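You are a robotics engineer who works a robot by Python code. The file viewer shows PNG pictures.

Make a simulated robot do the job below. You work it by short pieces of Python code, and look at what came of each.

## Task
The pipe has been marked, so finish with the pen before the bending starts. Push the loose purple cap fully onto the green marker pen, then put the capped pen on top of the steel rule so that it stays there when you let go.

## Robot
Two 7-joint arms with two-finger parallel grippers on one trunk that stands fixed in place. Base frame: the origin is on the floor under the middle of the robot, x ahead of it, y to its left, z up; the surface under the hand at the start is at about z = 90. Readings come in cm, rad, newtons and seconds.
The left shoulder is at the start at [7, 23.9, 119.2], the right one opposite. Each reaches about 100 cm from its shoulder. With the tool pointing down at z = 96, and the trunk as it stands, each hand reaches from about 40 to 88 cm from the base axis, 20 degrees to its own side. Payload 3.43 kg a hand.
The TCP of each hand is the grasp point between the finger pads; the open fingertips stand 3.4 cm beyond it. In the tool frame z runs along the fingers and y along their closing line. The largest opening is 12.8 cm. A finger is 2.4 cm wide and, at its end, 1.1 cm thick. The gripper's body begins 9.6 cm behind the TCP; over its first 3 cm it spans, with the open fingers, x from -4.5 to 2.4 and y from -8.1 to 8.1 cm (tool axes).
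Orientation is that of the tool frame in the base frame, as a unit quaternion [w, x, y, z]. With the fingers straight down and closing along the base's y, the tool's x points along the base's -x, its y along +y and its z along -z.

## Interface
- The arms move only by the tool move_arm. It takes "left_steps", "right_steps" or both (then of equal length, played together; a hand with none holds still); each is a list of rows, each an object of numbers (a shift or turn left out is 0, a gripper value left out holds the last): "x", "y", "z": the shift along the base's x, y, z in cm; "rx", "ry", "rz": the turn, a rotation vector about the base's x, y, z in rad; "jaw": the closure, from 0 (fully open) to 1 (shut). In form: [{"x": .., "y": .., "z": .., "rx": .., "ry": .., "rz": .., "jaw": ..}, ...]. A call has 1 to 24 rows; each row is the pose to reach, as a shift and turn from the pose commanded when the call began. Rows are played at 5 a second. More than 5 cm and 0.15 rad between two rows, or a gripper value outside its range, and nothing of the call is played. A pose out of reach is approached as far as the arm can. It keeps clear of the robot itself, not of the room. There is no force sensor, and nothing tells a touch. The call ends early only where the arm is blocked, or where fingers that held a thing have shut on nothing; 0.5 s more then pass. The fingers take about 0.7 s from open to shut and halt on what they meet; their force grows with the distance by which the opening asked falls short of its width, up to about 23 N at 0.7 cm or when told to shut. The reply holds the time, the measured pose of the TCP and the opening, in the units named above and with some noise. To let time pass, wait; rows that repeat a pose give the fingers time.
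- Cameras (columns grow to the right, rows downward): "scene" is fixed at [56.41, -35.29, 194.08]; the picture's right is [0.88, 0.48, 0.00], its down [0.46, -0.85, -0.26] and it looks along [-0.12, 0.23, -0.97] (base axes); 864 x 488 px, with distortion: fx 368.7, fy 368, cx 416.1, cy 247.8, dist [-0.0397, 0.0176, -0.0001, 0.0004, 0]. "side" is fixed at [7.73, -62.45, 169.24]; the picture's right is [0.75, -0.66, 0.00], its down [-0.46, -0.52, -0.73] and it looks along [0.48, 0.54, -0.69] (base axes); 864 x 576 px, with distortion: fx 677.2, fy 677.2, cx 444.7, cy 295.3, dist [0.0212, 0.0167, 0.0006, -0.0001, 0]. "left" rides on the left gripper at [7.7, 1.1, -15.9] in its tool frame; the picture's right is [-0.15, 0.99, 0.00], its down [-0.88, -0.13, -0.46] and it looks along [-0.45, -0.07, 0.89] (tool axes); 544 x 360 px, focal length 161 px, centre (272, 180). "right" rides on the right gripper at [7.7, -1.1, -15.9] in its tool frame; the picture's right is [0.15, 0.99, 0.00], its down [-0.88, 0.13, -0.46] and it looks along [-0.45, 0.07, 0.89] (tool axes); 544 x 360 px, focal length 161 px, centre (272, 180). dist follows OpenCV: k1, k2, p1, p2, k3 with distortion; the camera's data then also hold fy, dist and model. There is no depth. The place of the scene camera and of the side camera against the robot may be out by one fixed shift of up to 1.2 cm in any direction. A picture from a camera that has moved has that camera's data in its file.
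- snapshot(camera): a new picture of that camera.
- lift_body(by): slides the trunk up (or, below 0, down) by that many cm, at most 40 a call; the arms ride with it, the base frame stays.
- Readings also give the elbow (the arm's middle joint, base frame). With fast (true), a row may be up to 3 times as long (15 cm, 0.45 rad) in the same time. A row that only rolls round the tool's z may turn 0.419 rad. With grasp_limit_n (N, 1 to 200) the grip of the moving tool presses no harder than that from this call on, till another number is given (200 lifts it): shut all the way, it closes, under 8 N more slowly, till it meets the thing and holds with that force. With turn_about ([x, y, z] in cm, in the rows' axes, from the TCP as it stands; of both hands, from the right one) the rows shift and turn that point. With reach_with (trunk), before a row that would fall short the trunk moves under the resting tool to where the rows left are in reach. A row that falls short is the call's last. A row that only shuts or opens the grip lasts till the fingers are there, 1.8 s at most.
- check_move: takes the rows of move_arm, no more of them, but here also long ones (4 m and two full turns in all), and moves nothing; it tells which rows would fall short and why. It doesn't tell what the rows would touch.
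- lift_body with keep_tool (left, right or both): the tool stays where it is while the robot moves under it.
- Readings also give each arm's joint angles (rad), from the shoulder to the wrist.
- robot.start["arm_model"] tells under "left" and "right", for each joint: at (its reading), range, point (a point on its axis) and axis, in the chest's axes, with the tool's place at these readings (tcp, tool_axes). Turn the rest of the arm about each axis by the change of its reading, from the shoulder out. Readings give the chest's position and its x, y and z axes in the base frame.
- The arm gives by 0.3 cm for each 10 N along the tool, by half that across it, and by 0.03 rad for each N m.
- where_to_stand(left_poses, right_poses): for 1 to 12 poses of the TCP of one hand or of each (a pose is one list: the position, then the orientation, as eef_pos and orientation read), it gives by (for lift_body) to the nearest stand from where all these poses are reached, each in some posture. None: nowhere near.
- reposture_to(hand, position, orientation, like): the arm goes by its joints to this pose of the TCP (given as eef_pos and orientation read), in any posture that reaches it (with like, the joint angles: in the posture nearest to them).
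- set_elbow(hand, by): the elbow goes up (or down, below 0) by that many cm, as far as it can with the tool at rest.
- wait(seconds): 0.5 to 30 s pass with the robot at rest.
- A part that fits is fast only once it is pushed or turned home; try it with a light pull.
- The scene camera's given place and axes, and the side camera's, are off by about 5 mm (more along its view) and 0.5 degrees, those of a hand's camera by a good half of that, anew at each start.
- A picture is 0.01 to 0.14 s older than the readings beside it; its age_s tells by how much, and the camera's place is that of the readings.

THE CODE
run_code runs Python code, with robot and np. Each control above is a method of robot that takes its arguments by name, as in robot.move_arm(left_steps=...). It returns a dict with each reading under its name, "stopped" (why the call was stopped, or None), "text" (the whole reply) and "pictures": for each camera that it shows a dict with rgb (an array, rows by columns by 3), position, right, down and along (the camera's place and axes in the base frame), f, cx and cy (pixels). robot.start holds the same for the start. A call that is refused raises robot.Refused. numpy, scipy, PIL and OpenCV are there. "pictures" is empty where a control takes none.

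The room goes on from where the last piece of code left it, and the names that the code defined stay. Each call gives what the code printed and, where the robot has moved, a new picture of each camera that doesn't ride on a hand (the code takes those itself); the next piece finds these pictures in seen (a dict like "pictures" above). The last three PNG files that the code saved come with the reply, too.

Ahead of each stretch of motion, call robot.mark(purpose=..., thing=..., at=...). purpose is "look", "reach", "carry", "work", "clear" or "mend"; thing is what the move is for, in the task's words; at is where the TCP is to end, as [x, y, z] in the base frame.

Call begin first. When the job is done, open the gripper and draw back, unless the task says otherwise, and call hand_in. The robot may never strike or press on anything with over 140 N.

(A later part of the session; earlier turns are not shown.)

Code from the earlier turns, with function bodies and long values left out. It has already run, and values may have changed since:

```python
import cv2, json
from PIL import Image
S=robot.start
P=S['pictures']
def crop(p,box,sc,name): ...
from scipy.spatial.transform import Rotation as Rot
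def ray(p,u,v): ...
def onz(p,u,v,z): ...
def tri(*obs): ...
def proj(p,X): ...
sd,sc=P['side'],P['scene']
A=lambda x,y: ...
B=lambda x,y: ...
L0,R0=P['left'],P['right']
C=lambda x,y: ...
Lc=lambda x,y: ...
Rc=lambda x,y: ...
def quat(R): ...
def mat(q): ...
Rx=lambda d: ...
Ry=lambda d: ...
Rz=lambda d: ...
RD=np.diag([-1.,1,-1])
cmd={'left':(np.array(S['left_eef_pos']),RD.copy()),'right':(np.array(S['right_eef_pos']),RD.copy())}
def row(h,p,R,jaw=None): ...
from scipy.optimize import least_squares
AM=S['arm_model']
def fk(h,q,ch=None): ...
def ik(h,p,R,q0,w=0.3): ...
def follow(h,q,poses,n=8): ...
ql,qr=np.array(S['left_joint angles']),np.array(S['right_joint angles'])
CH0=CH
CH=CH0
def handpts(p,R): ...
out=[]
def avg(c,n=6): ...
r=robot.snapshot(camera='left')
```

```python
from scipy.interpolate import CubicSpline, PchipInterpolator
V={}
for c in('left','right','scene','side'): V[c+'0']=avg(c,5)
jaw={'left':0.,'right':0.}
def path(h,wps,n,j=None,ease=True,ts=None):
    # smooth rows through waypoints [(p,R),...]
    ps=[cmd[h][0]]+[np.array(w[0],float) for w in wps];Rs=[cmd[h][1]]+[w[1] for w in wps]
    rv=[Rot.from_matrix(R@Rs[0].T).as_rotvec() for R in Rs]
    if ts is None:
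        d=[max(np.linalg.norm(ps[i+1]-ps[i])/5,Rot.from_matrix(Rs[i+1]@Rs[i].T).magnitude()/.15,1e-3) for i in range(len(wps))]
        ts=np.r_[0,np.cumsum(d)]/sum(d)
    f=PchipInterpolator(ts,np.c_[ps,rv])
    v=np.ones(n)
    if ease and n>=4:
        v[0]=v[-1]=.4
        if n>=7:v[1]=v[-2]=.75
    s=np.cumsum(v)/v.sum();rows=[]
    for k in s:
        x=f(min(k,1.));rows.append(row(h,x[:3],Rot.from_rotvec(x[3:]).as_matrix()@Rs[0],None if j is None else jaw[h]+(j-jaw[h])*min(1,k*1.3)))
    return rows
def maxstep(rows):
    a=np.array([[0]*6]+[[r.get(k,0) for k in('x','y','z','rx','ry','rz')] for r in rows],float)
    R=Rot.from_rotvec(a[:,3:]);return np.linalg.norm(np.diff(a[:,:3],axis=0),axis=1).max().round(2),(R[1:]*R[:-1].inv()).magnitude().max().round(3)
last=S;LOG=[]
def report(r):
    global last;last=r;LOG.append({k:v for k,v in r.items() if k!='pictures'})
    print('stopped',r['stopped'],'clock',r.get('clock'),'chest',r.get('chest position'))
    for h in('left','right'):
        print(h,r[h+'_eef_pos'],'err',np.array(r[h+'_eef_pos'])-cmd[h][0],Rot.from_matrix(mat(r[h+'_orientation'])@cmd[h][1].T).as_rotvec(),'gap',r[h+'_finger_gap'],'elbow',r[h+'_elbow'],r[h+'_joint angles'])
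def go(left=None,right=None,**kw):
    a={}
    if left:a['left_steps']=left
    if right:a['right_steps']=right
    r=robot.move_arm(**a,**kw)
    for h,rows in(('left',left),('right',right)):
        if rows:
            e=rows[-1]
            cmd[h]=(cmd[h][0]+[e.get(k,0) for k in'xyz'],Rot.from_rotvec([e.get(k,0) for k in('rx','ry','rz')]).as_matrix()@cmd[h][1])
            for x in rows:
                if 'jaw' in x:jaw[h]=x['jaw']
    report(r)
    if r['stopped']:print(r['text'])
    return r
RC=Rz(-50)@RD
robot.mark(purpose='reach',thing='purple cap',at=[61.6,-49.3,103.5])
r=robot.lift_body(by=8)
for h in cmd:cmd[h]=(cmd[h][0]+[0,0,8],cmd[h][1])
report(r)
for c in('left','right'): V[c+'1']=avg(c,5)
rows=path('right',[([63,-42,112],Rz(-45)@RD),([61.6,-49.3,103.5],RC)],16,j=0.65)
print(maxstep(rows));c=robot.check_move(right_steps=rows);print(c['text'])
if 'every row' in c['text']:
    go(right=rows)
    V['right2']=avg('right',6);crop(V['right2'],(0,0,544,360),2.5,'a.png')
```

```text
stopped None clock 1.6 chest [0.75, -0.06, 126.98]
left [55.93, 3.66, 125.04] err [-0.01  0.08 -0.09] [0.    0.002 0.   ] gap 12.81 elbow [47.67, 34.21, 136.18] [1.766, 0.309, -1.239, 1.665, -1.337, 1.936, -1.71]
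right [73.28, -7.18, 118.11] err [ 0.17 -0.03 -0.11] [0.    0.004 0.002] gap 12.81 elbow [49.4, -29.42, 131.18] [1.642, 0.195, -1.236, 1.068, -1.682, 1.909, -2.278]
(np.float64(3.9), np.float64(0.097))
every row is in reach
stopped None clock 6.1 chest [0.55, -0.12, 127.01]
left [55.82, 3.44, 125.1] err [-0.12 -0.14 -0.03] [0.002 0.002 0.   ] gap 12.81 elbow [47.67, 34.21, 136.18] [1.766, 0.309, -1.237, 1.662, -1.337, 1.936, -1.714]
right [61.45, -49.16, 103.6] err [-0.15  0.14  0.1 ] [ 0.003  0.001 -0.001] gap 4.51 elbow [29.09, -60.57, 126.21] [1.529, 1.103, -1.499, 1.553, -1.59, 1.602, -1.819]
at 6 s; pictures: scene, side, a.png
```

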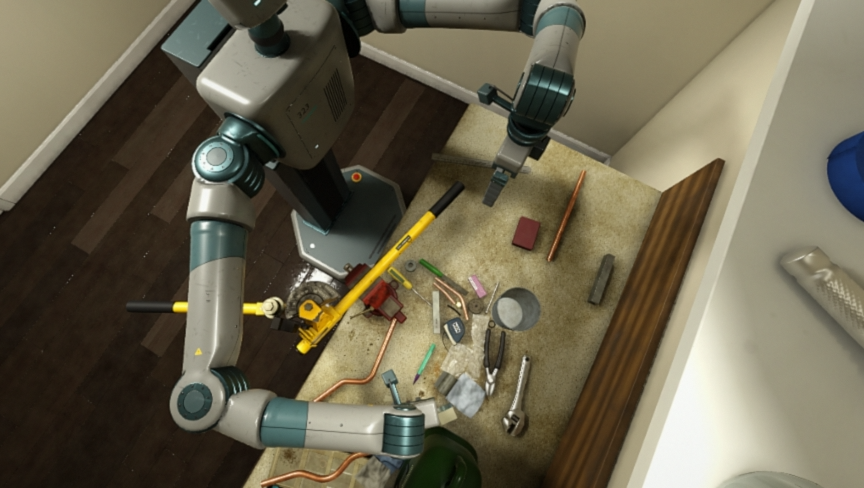

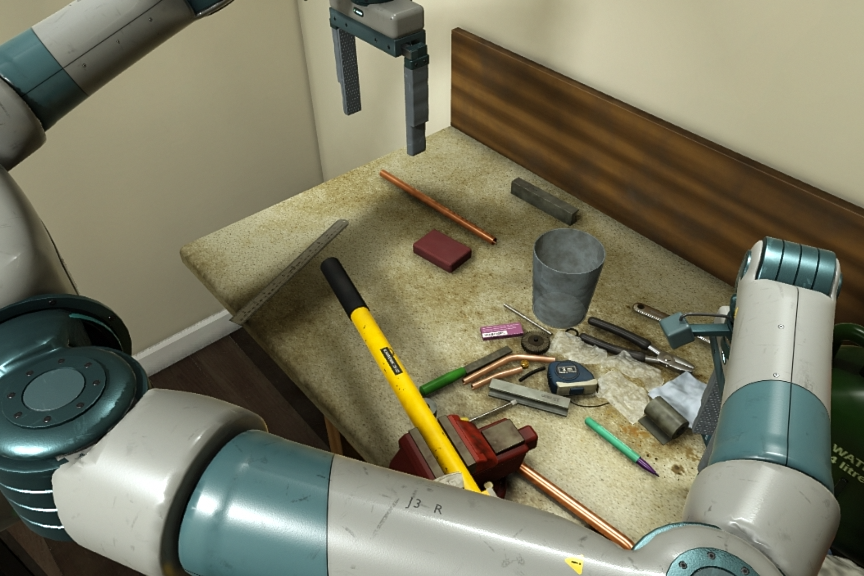

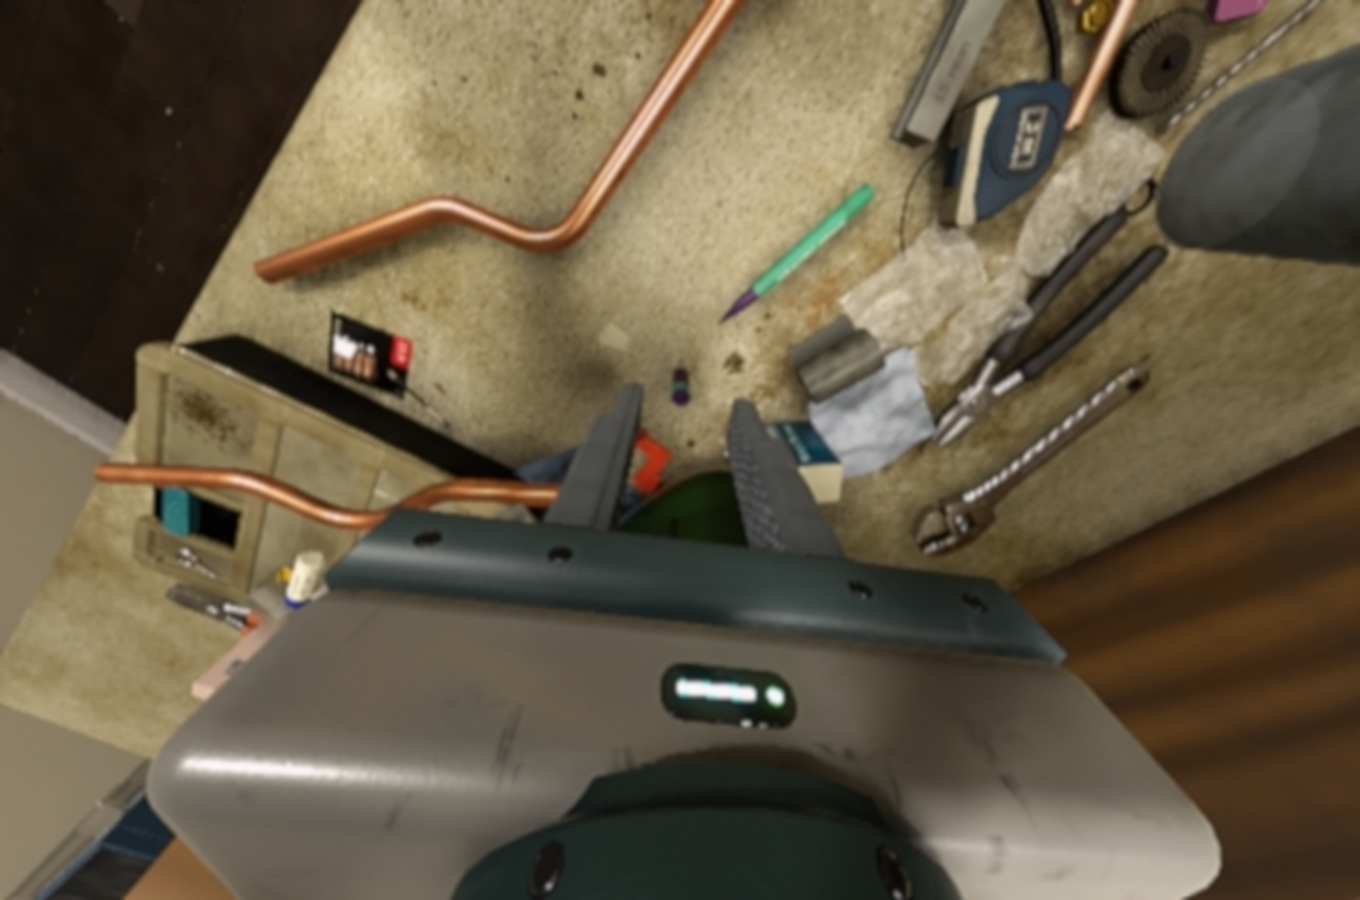

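```python
V['scene2']=avg('scene',5);V['side2']=avg('side',5)
for i in range(4):
    p=robot.snapshot(camera='right')['pictures']['right'];print(p['position'],p['along'])
def ortho(p,xr,yr,z,res=0.1):
    xs=np.arange(*xr,res);ys=np.arange(*yr,res)
    X,Y=np.meshgrid(xs,ys,indexing='ij')
    Q=np.stack([X,Y,np.full_like(X,z)],-1)-p['position']
    zz=Q@p['along'];x=Q@p['right']/zz;y=Q@p['down']/zz
    d=p.get('dist',np.zeros(5));r2=x*x+y*y;k=1+d[0]*r2+d[1]*r2*r2
    u=(x*k+2*d[2]*x*y+d[3]*(r2+2*x*x))*p['f']+p['cx'];v=(y*k+d[2]*(r2+2*y*y)+2*d[3]*x*y)*p.get('fy',p['f'])+p['cy']
    u[zz<0]=-99
    return cv2.remap(p['rgb'],u.astype(np.float32),v.astype(np.float32),cv2.INTER_CUBIC)
ims=[ortho(V[k],(30,95),(-65,40),90.5,0.2) for k in('scene2','side2','left0','left1','right0','right1','right2','side0','scene0')]
Image.fromarray(np.vstack([np.hstack(ims[i:i+3]) for i in(0,3,6)])).save('a.png')
def show(p,box,s,pts=(),name=None,lines=(),gam=1):
    im=np.array(Image.fromarray((255*(p['rgb']/255.)**gam).astype(np.uint8)).crop(box).resize((int((box[2]-box[0])*s),int((box[3]-box[1])*s)),Image.BICUBIC))
    for X in pts:
        u=((proj(p,X)[0]+.5-box[:2])*s*16).astype(int);cv2.circle(im,tuple(int(a) for a in u),32,(255,0,0),-1,cv2.LINE_AA,4)
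    for l in lines:
        u=((proj(p,l)+.5-box[:2])*s*16).astype(np.int32);cv2.polylines(im,[u],False,(255,255,0),1,cv2.LINE_AA,4)
    if name:Image.fromarray(im).save(name)
    return im
CAM={'left':(np.array([7.7,1.1,-15.9]),),'right':(np.array([7.7,-1.1,-15.9]),)}
def tips(p,R,g): return [np.array(p)+R@np.array([x,sy*(g/2+t),3.4]) for x in(-1.2,1.2) for sy in(-1,1) for t in(0,1.1)]
pr=np.array(last['right_eef_pos']);Rr=mat(last['right_orientation'])
show(V['right2'],(225,110,335,200),10,tips(pr,Rr,4.51)+[[61.58,-49.3,95.6],[61.58,-49.3,90.7],[60.56,-44.75,91.1]],'b.png',gam=.7)
show(V['left0'],(190,130,380,230),7,tips(S['left_eef_pos'],mat(S['left_orientation']),12.81),'c.png',gam=.7)
```

```text
[ 55.57 -43.99 119.39] [ 0.338 -0.3   -0.892]
[ 55.57 -43.99 119.39] [ 0.338 -0.3   -0.892]
[ 55.57 -43.99 119.39] [ 0.338 -0.3   -0.892]
[ 55.57 -43.99 119.39] [ 0.338 -0.3   -0.892]
at 6 s; pictures: a.png, b.png, c.png
```

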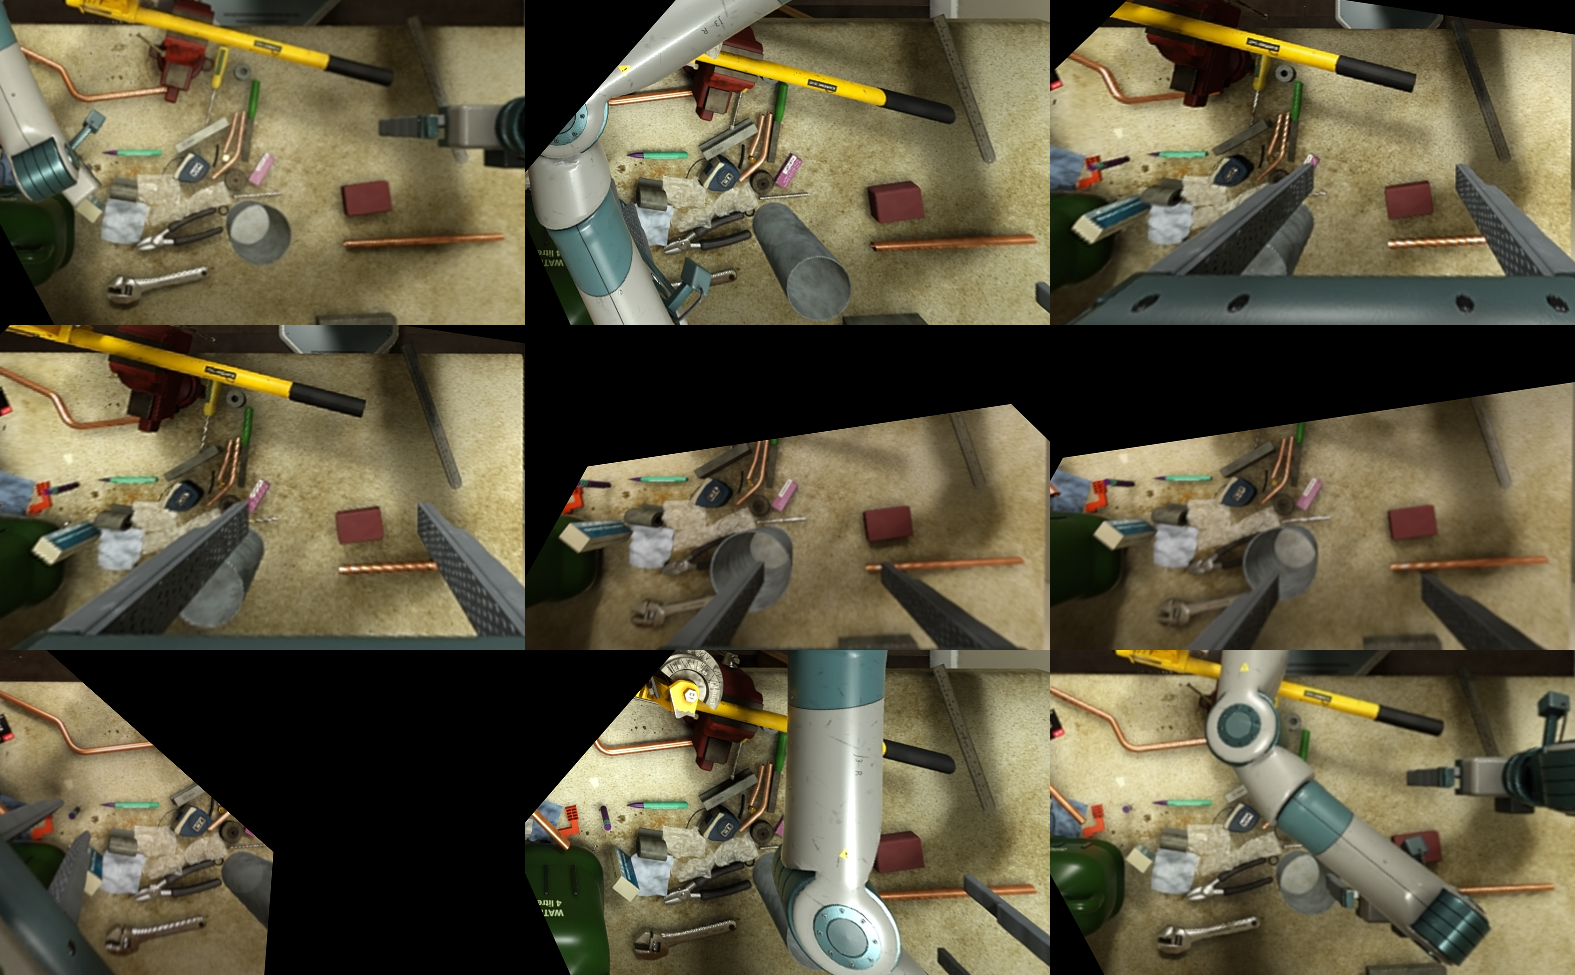

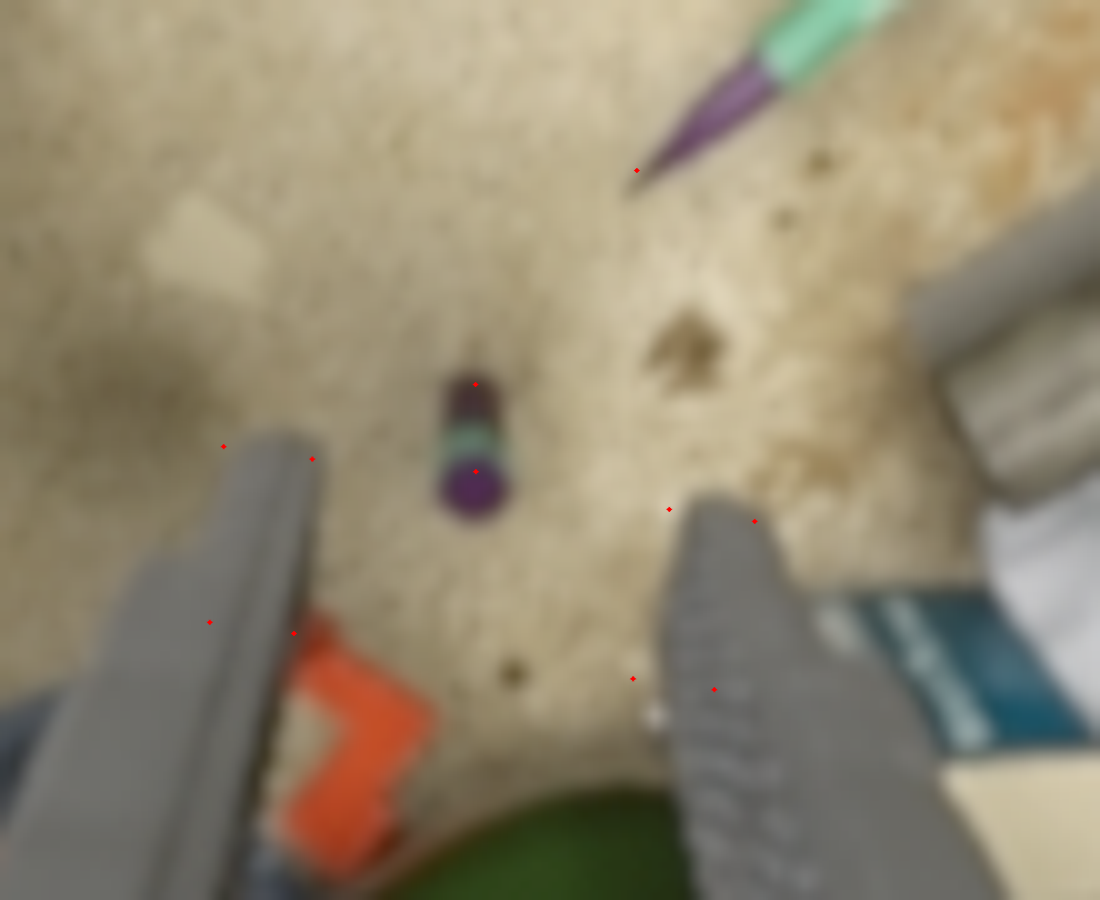

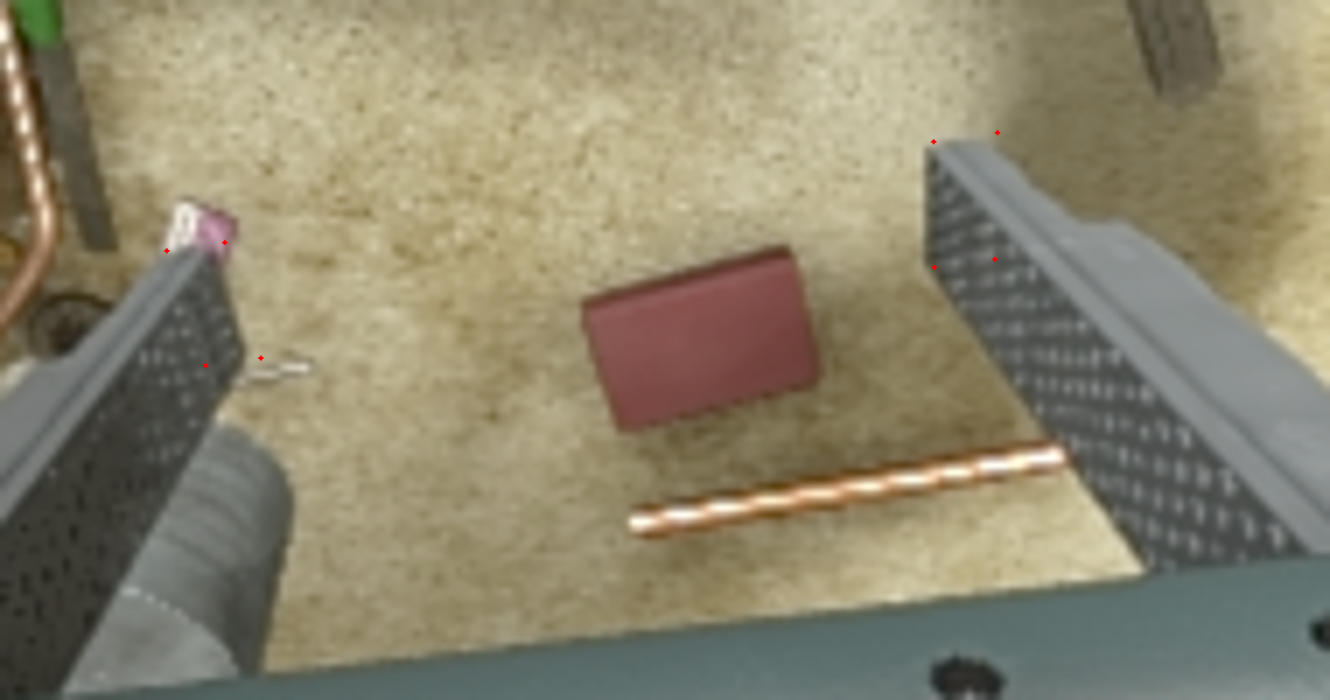

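```python
show(V['right1'],(180,135,370,235),7,[],'a.png',gam=.6)
show(V['left1'],(190,130,380,230),7,[],'b.png',gam=.6)
XR,YR,RES,Z0=(36,95),(-62,38),0.1,90.5
OR={}
def prep(k):
    o=ortho(V[k],XR,YR,Z0,RES).astype(np.float32)
    b=cv2.GaussianBlur(o,(0,0),1.5)+1
    rg=b[...,0]/b[...,1];bg=b[...,2]/b[...,1]
    m=(rg>0.98)&(rg<1.42)&(bg<0.88)&(bg>0.35)&(b[...,1]>40)
    g=np.log(o.mean(2)+8);hp=cv2.GaussianBlur(g,(0,0),2)-cv2.GaussianBlur(g,(0,0),7)
    m=cv2.erode(cv2.morphologyEx(m.astype(np.uint8),cv2.MORPH_CLOSE,np.ones((3,3))),np.ones((13,13)))
    OR[k]=(hp,m)
def match(a,b,H=22,Sr=14,step=22):
    (ia,ma),(ib,mb)=OR[a],OR[b];out=[]
    for i in range(H+Sr,ia.shape[0]-H-Sr,step):
        for j in range(H+Sr,ia.shape[1]-H-Sr,step):
            if ma[i-H:i+H,j-H:j+H].mean()<.99 or mb[i-H:i+H,j-H:j+H].mean()<.99:continue
            c=cv2.matchTemplate(ib[i-H-Sr:i+H+Sr+1,j-H-Sr:j+H+Sr+1],ia[i-H:i+H+1,j-H:j+H+1],cv2.TM_CCOEFF_NORMED)
            u,v=np.unravel_index(c.argmax(),c.shape)
            if c[u,v]<.68 or min(u,v)<1 or max(u,v)>2*Sr-1:continue
            hxx=c[u+1,v]+c[u-1,v]-2*c[u,v];hyy=c[u,v+1]+c[u,v-1]-2*c[u,v];hxy=(c[u+1,v+1]+c[u-1,v-1]-c[u+1,v-1]-c[u-1,v+1])/4
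            Hh=np.array([[hxx,hxy],[hxy,hyy]])
            if np.linalg.eigvalsh(Hh)[1]>-.02:continue
            d=-np.linalg.solve(Hh,[(c[u+1,v]-c[u-1,v])/2,(c[u,v+1]-c[u,v-1])/2])+[u-Sr,v-Sr]
            X=np.array([XR[0]+i*RES,YR[0]+j*RES,Z0])
            out.append(np.r_[proj(V[a],X)[0],proj(V[b],X+np.r_[d*RES,0])[0]])
    return np.array(out)
M={}
def addviews(ks):
    for k in ks:
        prep(k)
        for o in OR:
            if o!=k and not(o[:4]==k[:4] and k[0]=='s'):
                m=match(o,k)
                if len(m)>=5:M[o,k]=m
addviews(list(V))
print({k:len(v) for k,v in M.items()})
```

```text
{('left0', 'right0'): 129, ('left0', 'scene0'): 78, ('right0', 'scene0'): 64, ('left0', 'side0'): 13, ('right0', 'side0'): 11, ('scene0', 'side0'): 72, ('left0', 'left1'): 225, ('right0', 'left1'): 137, ('scene0', 'left1'): 88, ('side0', 'left1'): 20, ('left0', 'right1'): 137, ('right0', 'right1'): 208, ('scene0', 'right1'): 88, ('side0', 'right1'): 18, ('left1', 'right1'): 179, ('left0', 'right2'): 28, ('scene0', 'right2'): 45, ('side0', 'right2'): 19, ('left1', 'right2'): 35, ('left0', 'scene2'): 89, ('right0', 'scene2'): 103, ('side0', 'scene2'): 78, ('left1', 'scene2'): 168, ('right1', 'scene2'): 145, ('right2', 'scene2'): 33, ('left0', 'side2'): 67, ('right0', 'side2'): 62, ('scene0', 'side2'): 83, ('left1', 'side2'): 84, ('right1', 'side2'): 73, ('right2', 'side2'): 17, ('scene2', 'side2'): 192}
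at 6 s; pictures: a.png, b.png
```

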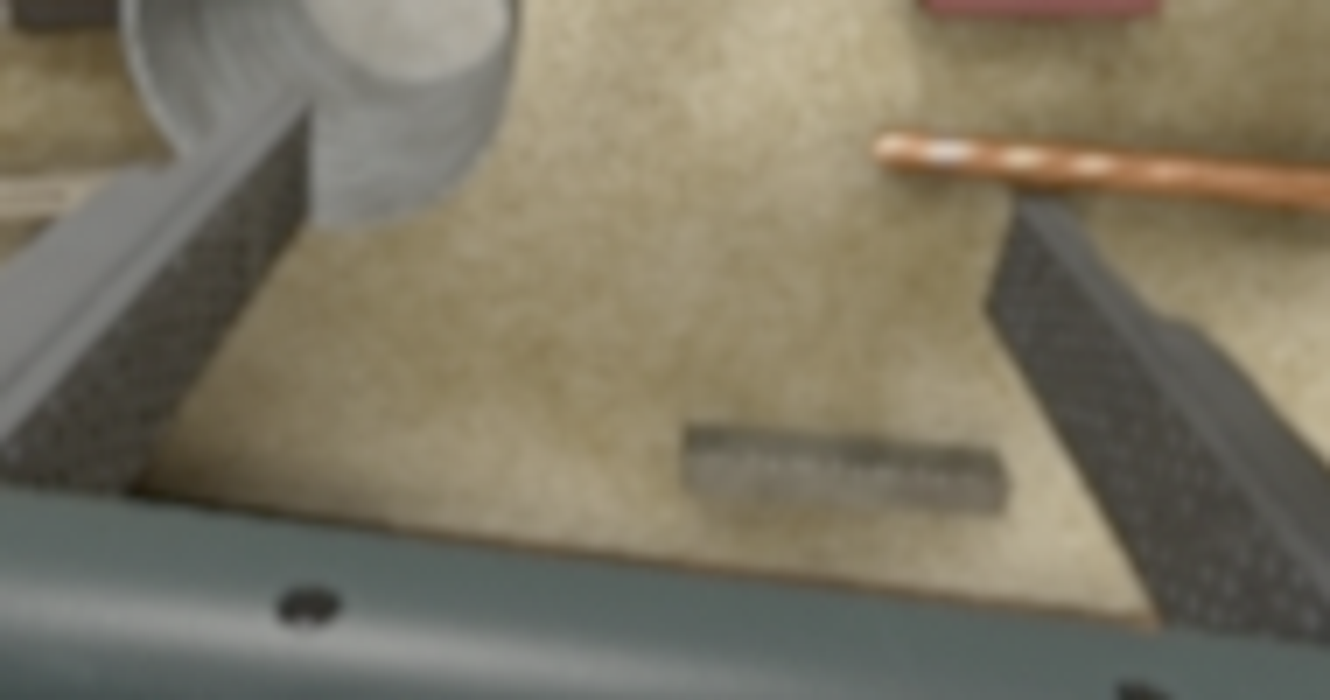

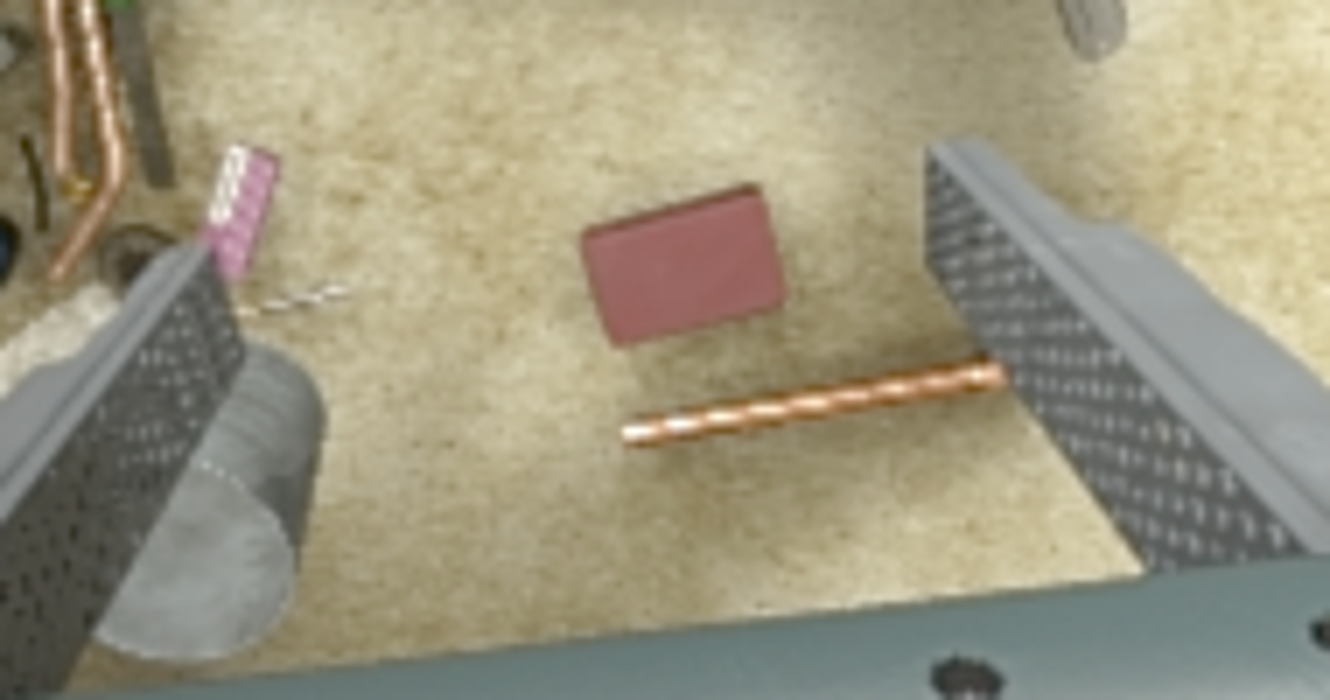

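```python
def axes(p): return np.c_[p['right'],p['down'],p['along']]
def orth(Am):
    u,s,vt=np.linalg.svd(Am);return u@vt
TC={}
for h,pairs in(('left',[(S,'left0'),(LOG[0],'left1')]),('right',[(S,'right0'),(LOG[0],'right1'),(LOG[1],'right2')])):
    ps=[];Rs=[]
    for r,k in pairs:
        Rt=mat(r[h+'_orientation']);ps.append(Rt.T@(V[k]['position']-r[h+'_eef_pos']));Rs.append(Rt.T@axes(V[k]))
    print(h,ps);Am=orth(np.mean(Rs,0))
    TC[h]=dict(position=np.mean(ps,0),right=Am[:,0],down=Am[:,1],along=Am[:,2],f=161.,cx=272.,cy=180.)
def corr(p,x):
    q=dict(p);Am=orth(axes(p));q['position']=p['position']+Am@x[:3];Am=Am@Rot.from_rotvec(x[3:6]).as_matrix()
    q['right'],q['down'],q['along']=Am.T;return q
def nrm(p,uv):
    K=np.array([[p['f'],0,p['cx']],[0,p.get('fy',p['f']),p['cy']],[0,0,1]]);d=p.get('dist',None)
    xy=cv2.undistortPoints(np.array(uv,float).reshape(-1,1,2),K,None if d is None else np.array(d))[:,0];return np.c_[xy,np.ones(len(xy))]
def hit(p,n,z):
    r=n@axes(p).T;return p['position']+r*((z-p['position'][2])/r[:,2])[:,None]
def blob(p,u,v,r=7):
    g=p['f32'].mean(2);u,v=int(round(u)),int(round(v));w=g[v-r:v+r+1,u-r-1:u+r+2];bg=np.median(np.r_[w[0],w[-1],w[:,0],w[:,-1]])
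    m=cv2.resize(w,None,fx=8,fy=8,interpolation=cv2.INTER_CUBIC)<(bg+w.min())/2
    n,lab,st,ce=cv2.connectedComponentsWithStats(m.astype(np.uint8));i=1+st[1:,4].argmax()
    hull=cv2.convexHull(np.argwhere(lab==i)[:,::-1].astype(np.int32));mm=cv2.moments(hull)
    return np.array([u-r-1+(mm['m10']/mm['m00']+.5)/8-.5,v-r+(mm['m01']/mm['m00']+.5)/8-.5])
FO={'left':np.array([(928,145),(925,263),(210,244),(247,356)])/7+[190-.5,130-.5],
    'right':np.array([(1018,196),(984,305),(313,100),(311,215)])/7+[180-.5,135-.5]}
SO={'left':np.array([blob(V['left1'],a/2.5,b/2.5) for a,b in((388,615),(508,602),(820,568),(957,553))]),
    'right':np.array([blob(V['right1'],a/2.5,b/2.5,5) for a,b in((427,539),(560,554),(860,589),(974,601))])}
print(SO)
CN=['left','right','scene','side']
cname=lambda k:k.rstrip('0123456789')
def solve(verbose=True):
    global XC,XV,ZT
    hv=[k for k in V if k[0]!='s' and any(k in m for m in M)]
    NM={k:(nrm(V[k[0]],m[:,:2]),nrm(V[k[1]],m[:,2:])) for k,m in M.items()}
    def un(x):
        xc={c:x[6*i:6*i+6] for i,c in enumerate(CN)};xv={k:x[30+6*i:36+6*i] for i,k in enumerate(hv)};return xc,xv
    def f(x,parts=False):
        xc,xv=un(x);z=x[24];w,xs,zs,y1,y2=x[25:30]
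        cams={k:corr(V[k],xc[cname(k)]+xv.get(k,0)) for k in V}
        r1=np.concatenate([(hit(cams[a],na,z)-hit(cams[b],nb,z))[:,:2].ravel()/(.06*max(1,np.sqrt(len(na)/20))) for (a,b),(na,nb) in NM.items()])
        r1=np.sign(r1)*np.sqrt(4*np.log1p(r1*r1/4))
        r2=[];
        for h in FO:
            c=corr(TC[h],xc[h])
            r2+=[(proj(c,[[w,6.4,3.4],[-w,6.4,3.4],[w,-6.4,3.4],[-w,-6.4,3.4]])-FO[h]).ravel()/.3,(proj(c,[[xs,y,zs] for y in(-y2,-y1,y1,y2)])-SO[h]).ravel()/.5]
        r2=np.concatenate(r2)
        r3=[xc[c]/np.array([.3]*3+[.005]*3 if c[0]!='s' else [1]*3+[.009]*3) for c in CN]+[xv[k]/np.array([.05]*3+[.0015]*3) for k in hv]+[[(w-1.2)/.05]]
        if parts:return r1,r2
        return np.r_[r1,r2,np.concatenate(r3)]
    x0=np.zeros(30+6*len(hv));x0[24:30]=[90.5,1.2,2,-8,3,6]
    s=least_squares(f,x0,x_scale='jac');XC,XV=un(s.x);ZT=s.x[24]
    sd_=np.sqrt(np.diag(np.linalg.inv(s.jac.T@s.jac)))
    if verbose:
        print(XC,XV,'ZT',ZT,sd_[24],s.x[25:30],sep='\n');r1,r2=f(s.x,True);print(r1.std(),r2.round(1))
solve()
cv=lambda k:corr(V[k],XC[cname(k)]+XV.get(k,0))
A=lambda x,y:(cv('side0'),560+x/6-.5,380+y/6-.5)
B=lambda x,y:(cv('scene0'),360+x/8-.5,320+y/8-.5)
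D=lambda x,y:(cv('right2'),225+x/10-.5,110+y/10-.5)
print('tail',tri(A(163,238),B(592,192)))
print('shoulder',tri(A(472,478),B(468,432),D(768,70)))
print('tip',tri(A(595,578),B(427,519),D(627,196)))
print('captop',tri(A(860,575),B(385,685),D(474,489)))
print('spot',tri(A(1058,668),B(470,829),D(513,675)))
```

```text
left [array([  7.742,   1.12 , -15.835]), array([  7.612,   1.12 , -16.015])]
right [array([  7.508,  -0.91 , -15.785]), array([  7.765,  -0.975, -15.719]), array([  7.781,  -1.173, -15.771])]
{'left': array([[155.067, 245.429],
       [202.798, 240.119],
       [327.53 , 226.787],
       [382.806, 220.814]]), 'right': array([[170.693, 214.965],
       [223.726, 220.72 ],
       [343.537, 235.084],
       [389.57 , 240.597]])}
{'left': array([ 0.086, -0.069,  0.24 ,  0.001,  0.002,  0.   ]), 'right': array([-0.407,  0.142, -0.162, -0.005, -0.   , -0.001]), 'scene': array([ 0.462,  0.866,  0.3  , -0.002, -0.006, -0.002]), 'side': array([ 0.462,  0.53 ,  0.669, -0.004,  0.004,  0.001])}
{'left0': array([ 0.027,  0.054, -0.089, -0.   ,  0.001,  0.   ]), 'right0': array([-0.099, -0.093, -0.062,  0.001,  0.   ,  0.   ]), 'left1': array([ 0.017, -0.025,  0.031, -0.   , -0.002,  0.   ]), 'right1': array([ 0.017,  0.038, -0.048, -0.   , -0.001, -0.001]), 'right2': array([ 0.091, -0.042,  0.13 ,  0.001, -0.   ,  0.   ])}
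ZT
89.60655166110546
0.07603022324234979
[  1.131   2.175 -10.215   2.899   5.286]
0.2768483846136409 [-0.6 -0.7  1.3  0.   1.5  0.4  0.4 -0.5 -0.2  0.6 -0.2  0.6 -0.6 -0.3
 -0.9 -0.6  0.6  1.1  0.2  1.1  0.7 -1.   0.9  0.6 -0.8  0.6 -0.6  1.
 -0.1 -0.6 -0.  -1.3]
tail (array([ 60.819, -33.633,  90.223]), [0.08, 0.08])
shoulder (array([ 60.818, -42.454,  90.42 ]), [0.01, 0.02, 0.04])
tip (array([ 60.948, -45.587,  90.08 ]), [0.07, 0.05, 0.04])
captop (array([ 62.008, -50.131,  94.634]), [0.04, 0.04, 0.04])
spot (array([ 66.822, -53.361,  89.725]), [0.01, 0.01, 0.02])
at 6 s; pictures: none, as the robot has not moved
```

```python
def toolpose(c,h):
    t=corr(TC[h],XC[h]);R=axes(c)@axes(t).T;return c['position']-R@t['position'],R
pt,Rt=toolpose(cv('right2'),'right');print(pt,Rot.from_matrix(Rt@RC.T).as_rotvec())
for k in('right0','right1','left0','left1'):print(k,toolpose(cv(k),cname(k))[0])
def cyl(a,b,r):
    a,b=np.array(a,float),np.array(b,float);d=(b-a)/np.linalg.norm(b-a);u=np.cross(d,[.3,.5,.8]);u/=np.linalg.norm(u);v=np.cross(d,u)
    t=np.linspace(0,2*np.pi,33)[:,None];c=r*(np.cos(t)*u+np.sin(t)*v);return [a+c,b+c]
ls=cyl([62.0,-50.13,89.68],[62,-50.13,94.63],.68)+cyl([60.82,-33.63,90.25],[60.85,-42.45,90.25],.58)
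show(cv('side0'),(575,405,725,515),9,[],'a.png',ls)
show(cv('right2'),(255,60,365,175),9,[],'b.png',ls)
```

```text
[ 61.337 -49.131 103.474] [ 0.003  0.002 -0.001]
right0 [ 73.144  -7.152 110.238]
right1 [ 73.24   -7.136 118.144]
left0 [ 55.904   3.589 117.153]
left1 [ 55.978   3.671 125.087]
at 6 s; pictures: a.png, b.png
```

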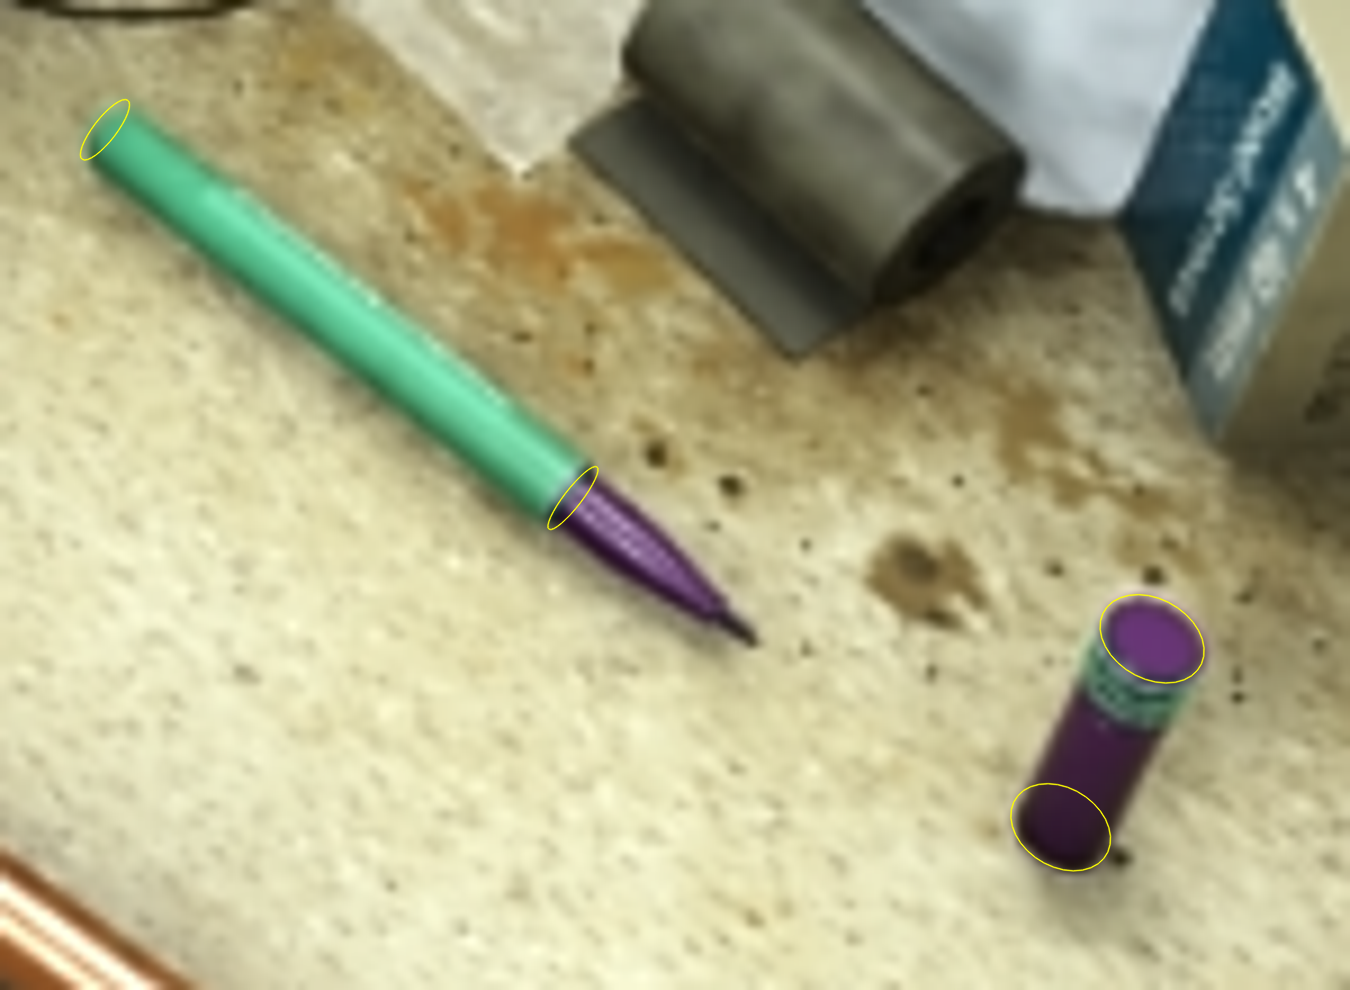

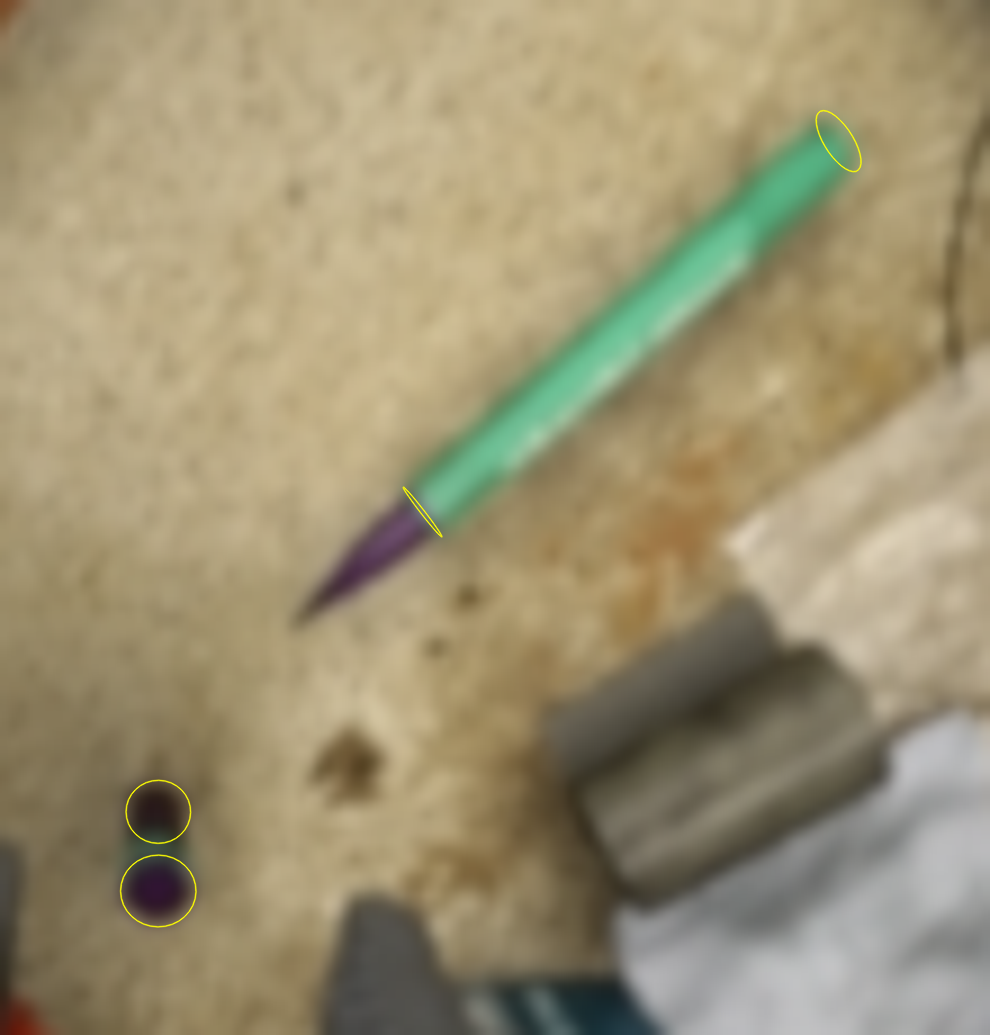

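```python
robot.mark(purpose='reach',thing='purple cap',at=[62.1,-50.2,94.9])
rows=path('right',[([62.2,-50.2,99.5],RC),([62.25,-50.28,94.9],RC)],7,j=0.74)
print(maxstep(rows));go(right=rows)
V['right3']=avg('right',5);addviews(['right3']);solve(False)
c=cv('right3');pt,Rt=toolpose(c,'right');print(pt,ZT,XV['right3'])
show(c,(225,125,335,215),10,tips(pt,Rt,last['right_finger_gap']),'a.png',ls,gam=.6)
```

```text
(np.float64(1.64), np.float64(0.0))
stopped None clock 8.0 chest [0.66, -0.26, 127.21]
left [55.82, 3.43, 125.11] err [-0.12 -0.15 -0.02] [0.002 0.002 0.   ] gap 12.81 elbow [47.55, 34.14, 136.29] [1.765, 0.311, -1.239, 1.665, -1.339, 1.934, -1.714]
right [62.15, -50.27, 94.74] err [-0.1   0.01 -0.16] [0.001 0.006 0.001] gap 3.29 elbow [29.87, -60.44, 123.66] [1.408, 1.077, -1.552, 1.478, -1.637, 1.44, -1.866]
[ 62.046 -50.208  94.987] 89.70496890630746 [ 0.059 -0.089  0.144  0.001 -0.     0.   ]
at 8 s; pictures: scene, side, a.png
```

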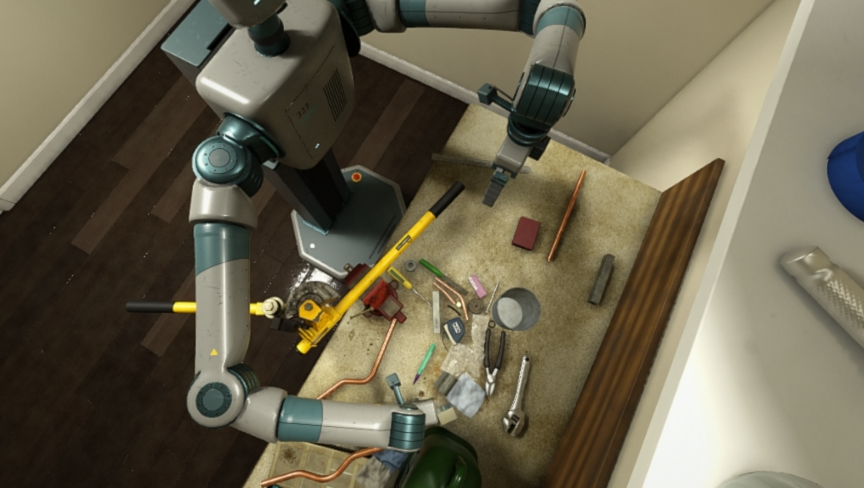

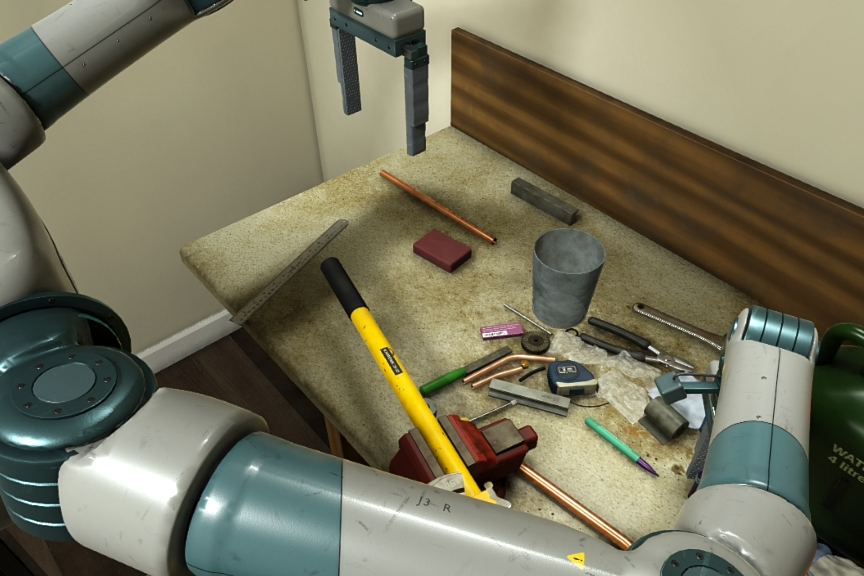

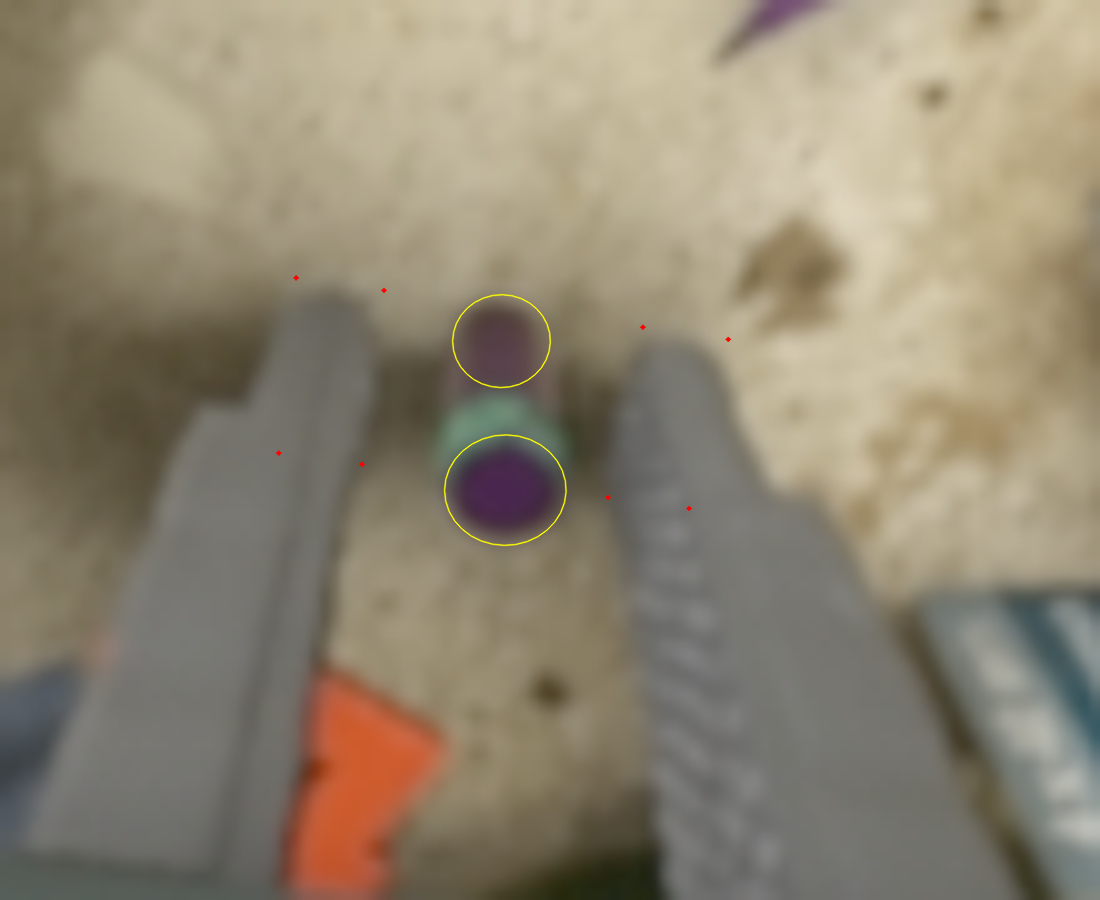

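```python
go(right=[{'jaw':1.0}])
V['right4']=avg('right',4)
c=corr(V['right4'],XC['right'])
show(c,(225,125,335,215),8,[],'a.png',gam=.6)
CH=(np.array(last['chest position']),np.array(last['chest axes']).T)
ql,qr=np.array(last['left_joint angles']),np.array(last['right_joint angles'])
def penpose(th,corner):
    R=Rx(-th)@Rz(90)@RD
    return np.array(corner)-R@np.array([-1.2,0,3.4]),R
for yc in(-36,-36.5):
  for th in(27,29,31,33,35):
    p,R=penpose(th,[60.83,yc,89.8]);print(yc,th,robot.where_to_stand(left_poses=[list(p)+quat(R)])['text'])
    follow('left',ql,[(p,R)])
```

```text
stopped None clock 8.5 chest [0.64, -0.27, 127.21]
left [55.81, 3.42, 125.11] err [-0.13 -0.16 -0.02] [0.002 0.002 0.   ] gap 12.81 elbow [47.55, 34.14, 136.29] [1.765, 0.311, -1.239, 1.665, -1.339, 1.934, -1.714]
right [62.19, -50.23, 94.87] err [-0.06  0.05 -0.03] [ 0.005 -0.003  0.001] gap 1.3 elbow [29.62, -60.08, 123.6] [1.407, 1.084, -1.55, 1.482, -1.635, 1.433, -1.868]
-36 27 by: -10.0
left [ 60.83  -35.526  93.374] q [ 1.322 -0.381 -1.54   0.771 -1.609  1.061 -0.475] err 0.11 0.11 elbow [ 44.   5. 118.] wrist [ 61. -25. 114.]
-36 29 by: -10.0
left [ 60.83  -35.401  93.355] q [ 1.258 -0.364 -1.414  0.802 -1.739  1.097 -0.482] err 0.0 0.0 elbow [ 44.   5. 116.] wrist [ 61. -24. 114.]
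-36 31 by: -10.0
left [ 60.83  -35.277  93.332] q [ 1.243 -0.338 -1.404  0.841 -1.743  1.073 -0.479] err 0.0 0.0 elbow [ 44.   6. 115.] wrist [ 61. -23. 114.]
-36 33 by: -10.0
left [ 60.83  -35.155  93.305] q [ 1.228 -0.315 -1.394  0.875 -1.747  1.048 -0.479] err 0.0 0.0 elbow [ 45.   7. 114.] wrist [ 61. -22. 113.]
-36 35 by: -10.0
left [ 60.83  -35.033  93.273] q [ 1.212 -0.293 -1.383  0.906 -1.749  1.023 -0.482] err 0.0 0.0 elbow [ 45.   8. 114.] wrist [ 61. -22. 113.]
-36.5 27 by: None
left [ 60.83  -36.026  93.374] q [ 1.331 -0.381 -1.563  0.778 -1.59   1.042 -0.466] err 0.47 0.47 elbow [ 44.   5. 118.] wrist [ 61. -25. 114.]
-36.5 29 by: -10.0
left [ 60.83  -35.901  93.355] q [ 1.26  -0.381 -1.413  0.774 -1.734  1.095 -0.494] err 0.0 0.0 elbow [ 44.   5. 116.] wrist [ 61. -24. 114.]
-36.5 31 by: -10.0
left [ 60.83  -35.777  93.332] q [ 1.245 -0.355 -1.404  0.814 -1.738  1.07  -0.49 ] err 0.0 0.0 elbow [ 44.   6. 115.] wrist [ 61. -24. 114.]
-36.5 33 by: -10.0
left [ 60.83  -35.655  93.305] q [ 1.23  -0.331 -1.394  0.85  -1.742  1.045 -0.489] err 0.0 0.0 elbow [ 44.   7. 115.] wrist [ 61. -23. 113.]
-36.5 35 by: -10.0
left [ 60.83  -35.533  93.273] q [ 1.214 -0.308 -1.383  0.882 -1.745  1.02  -0.491] err 0.0 0.0 elbow [ 45.   8. 114.] wrist [ 61. -22. 113.]
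at 9 s; pictures: scene, side, a.png
```

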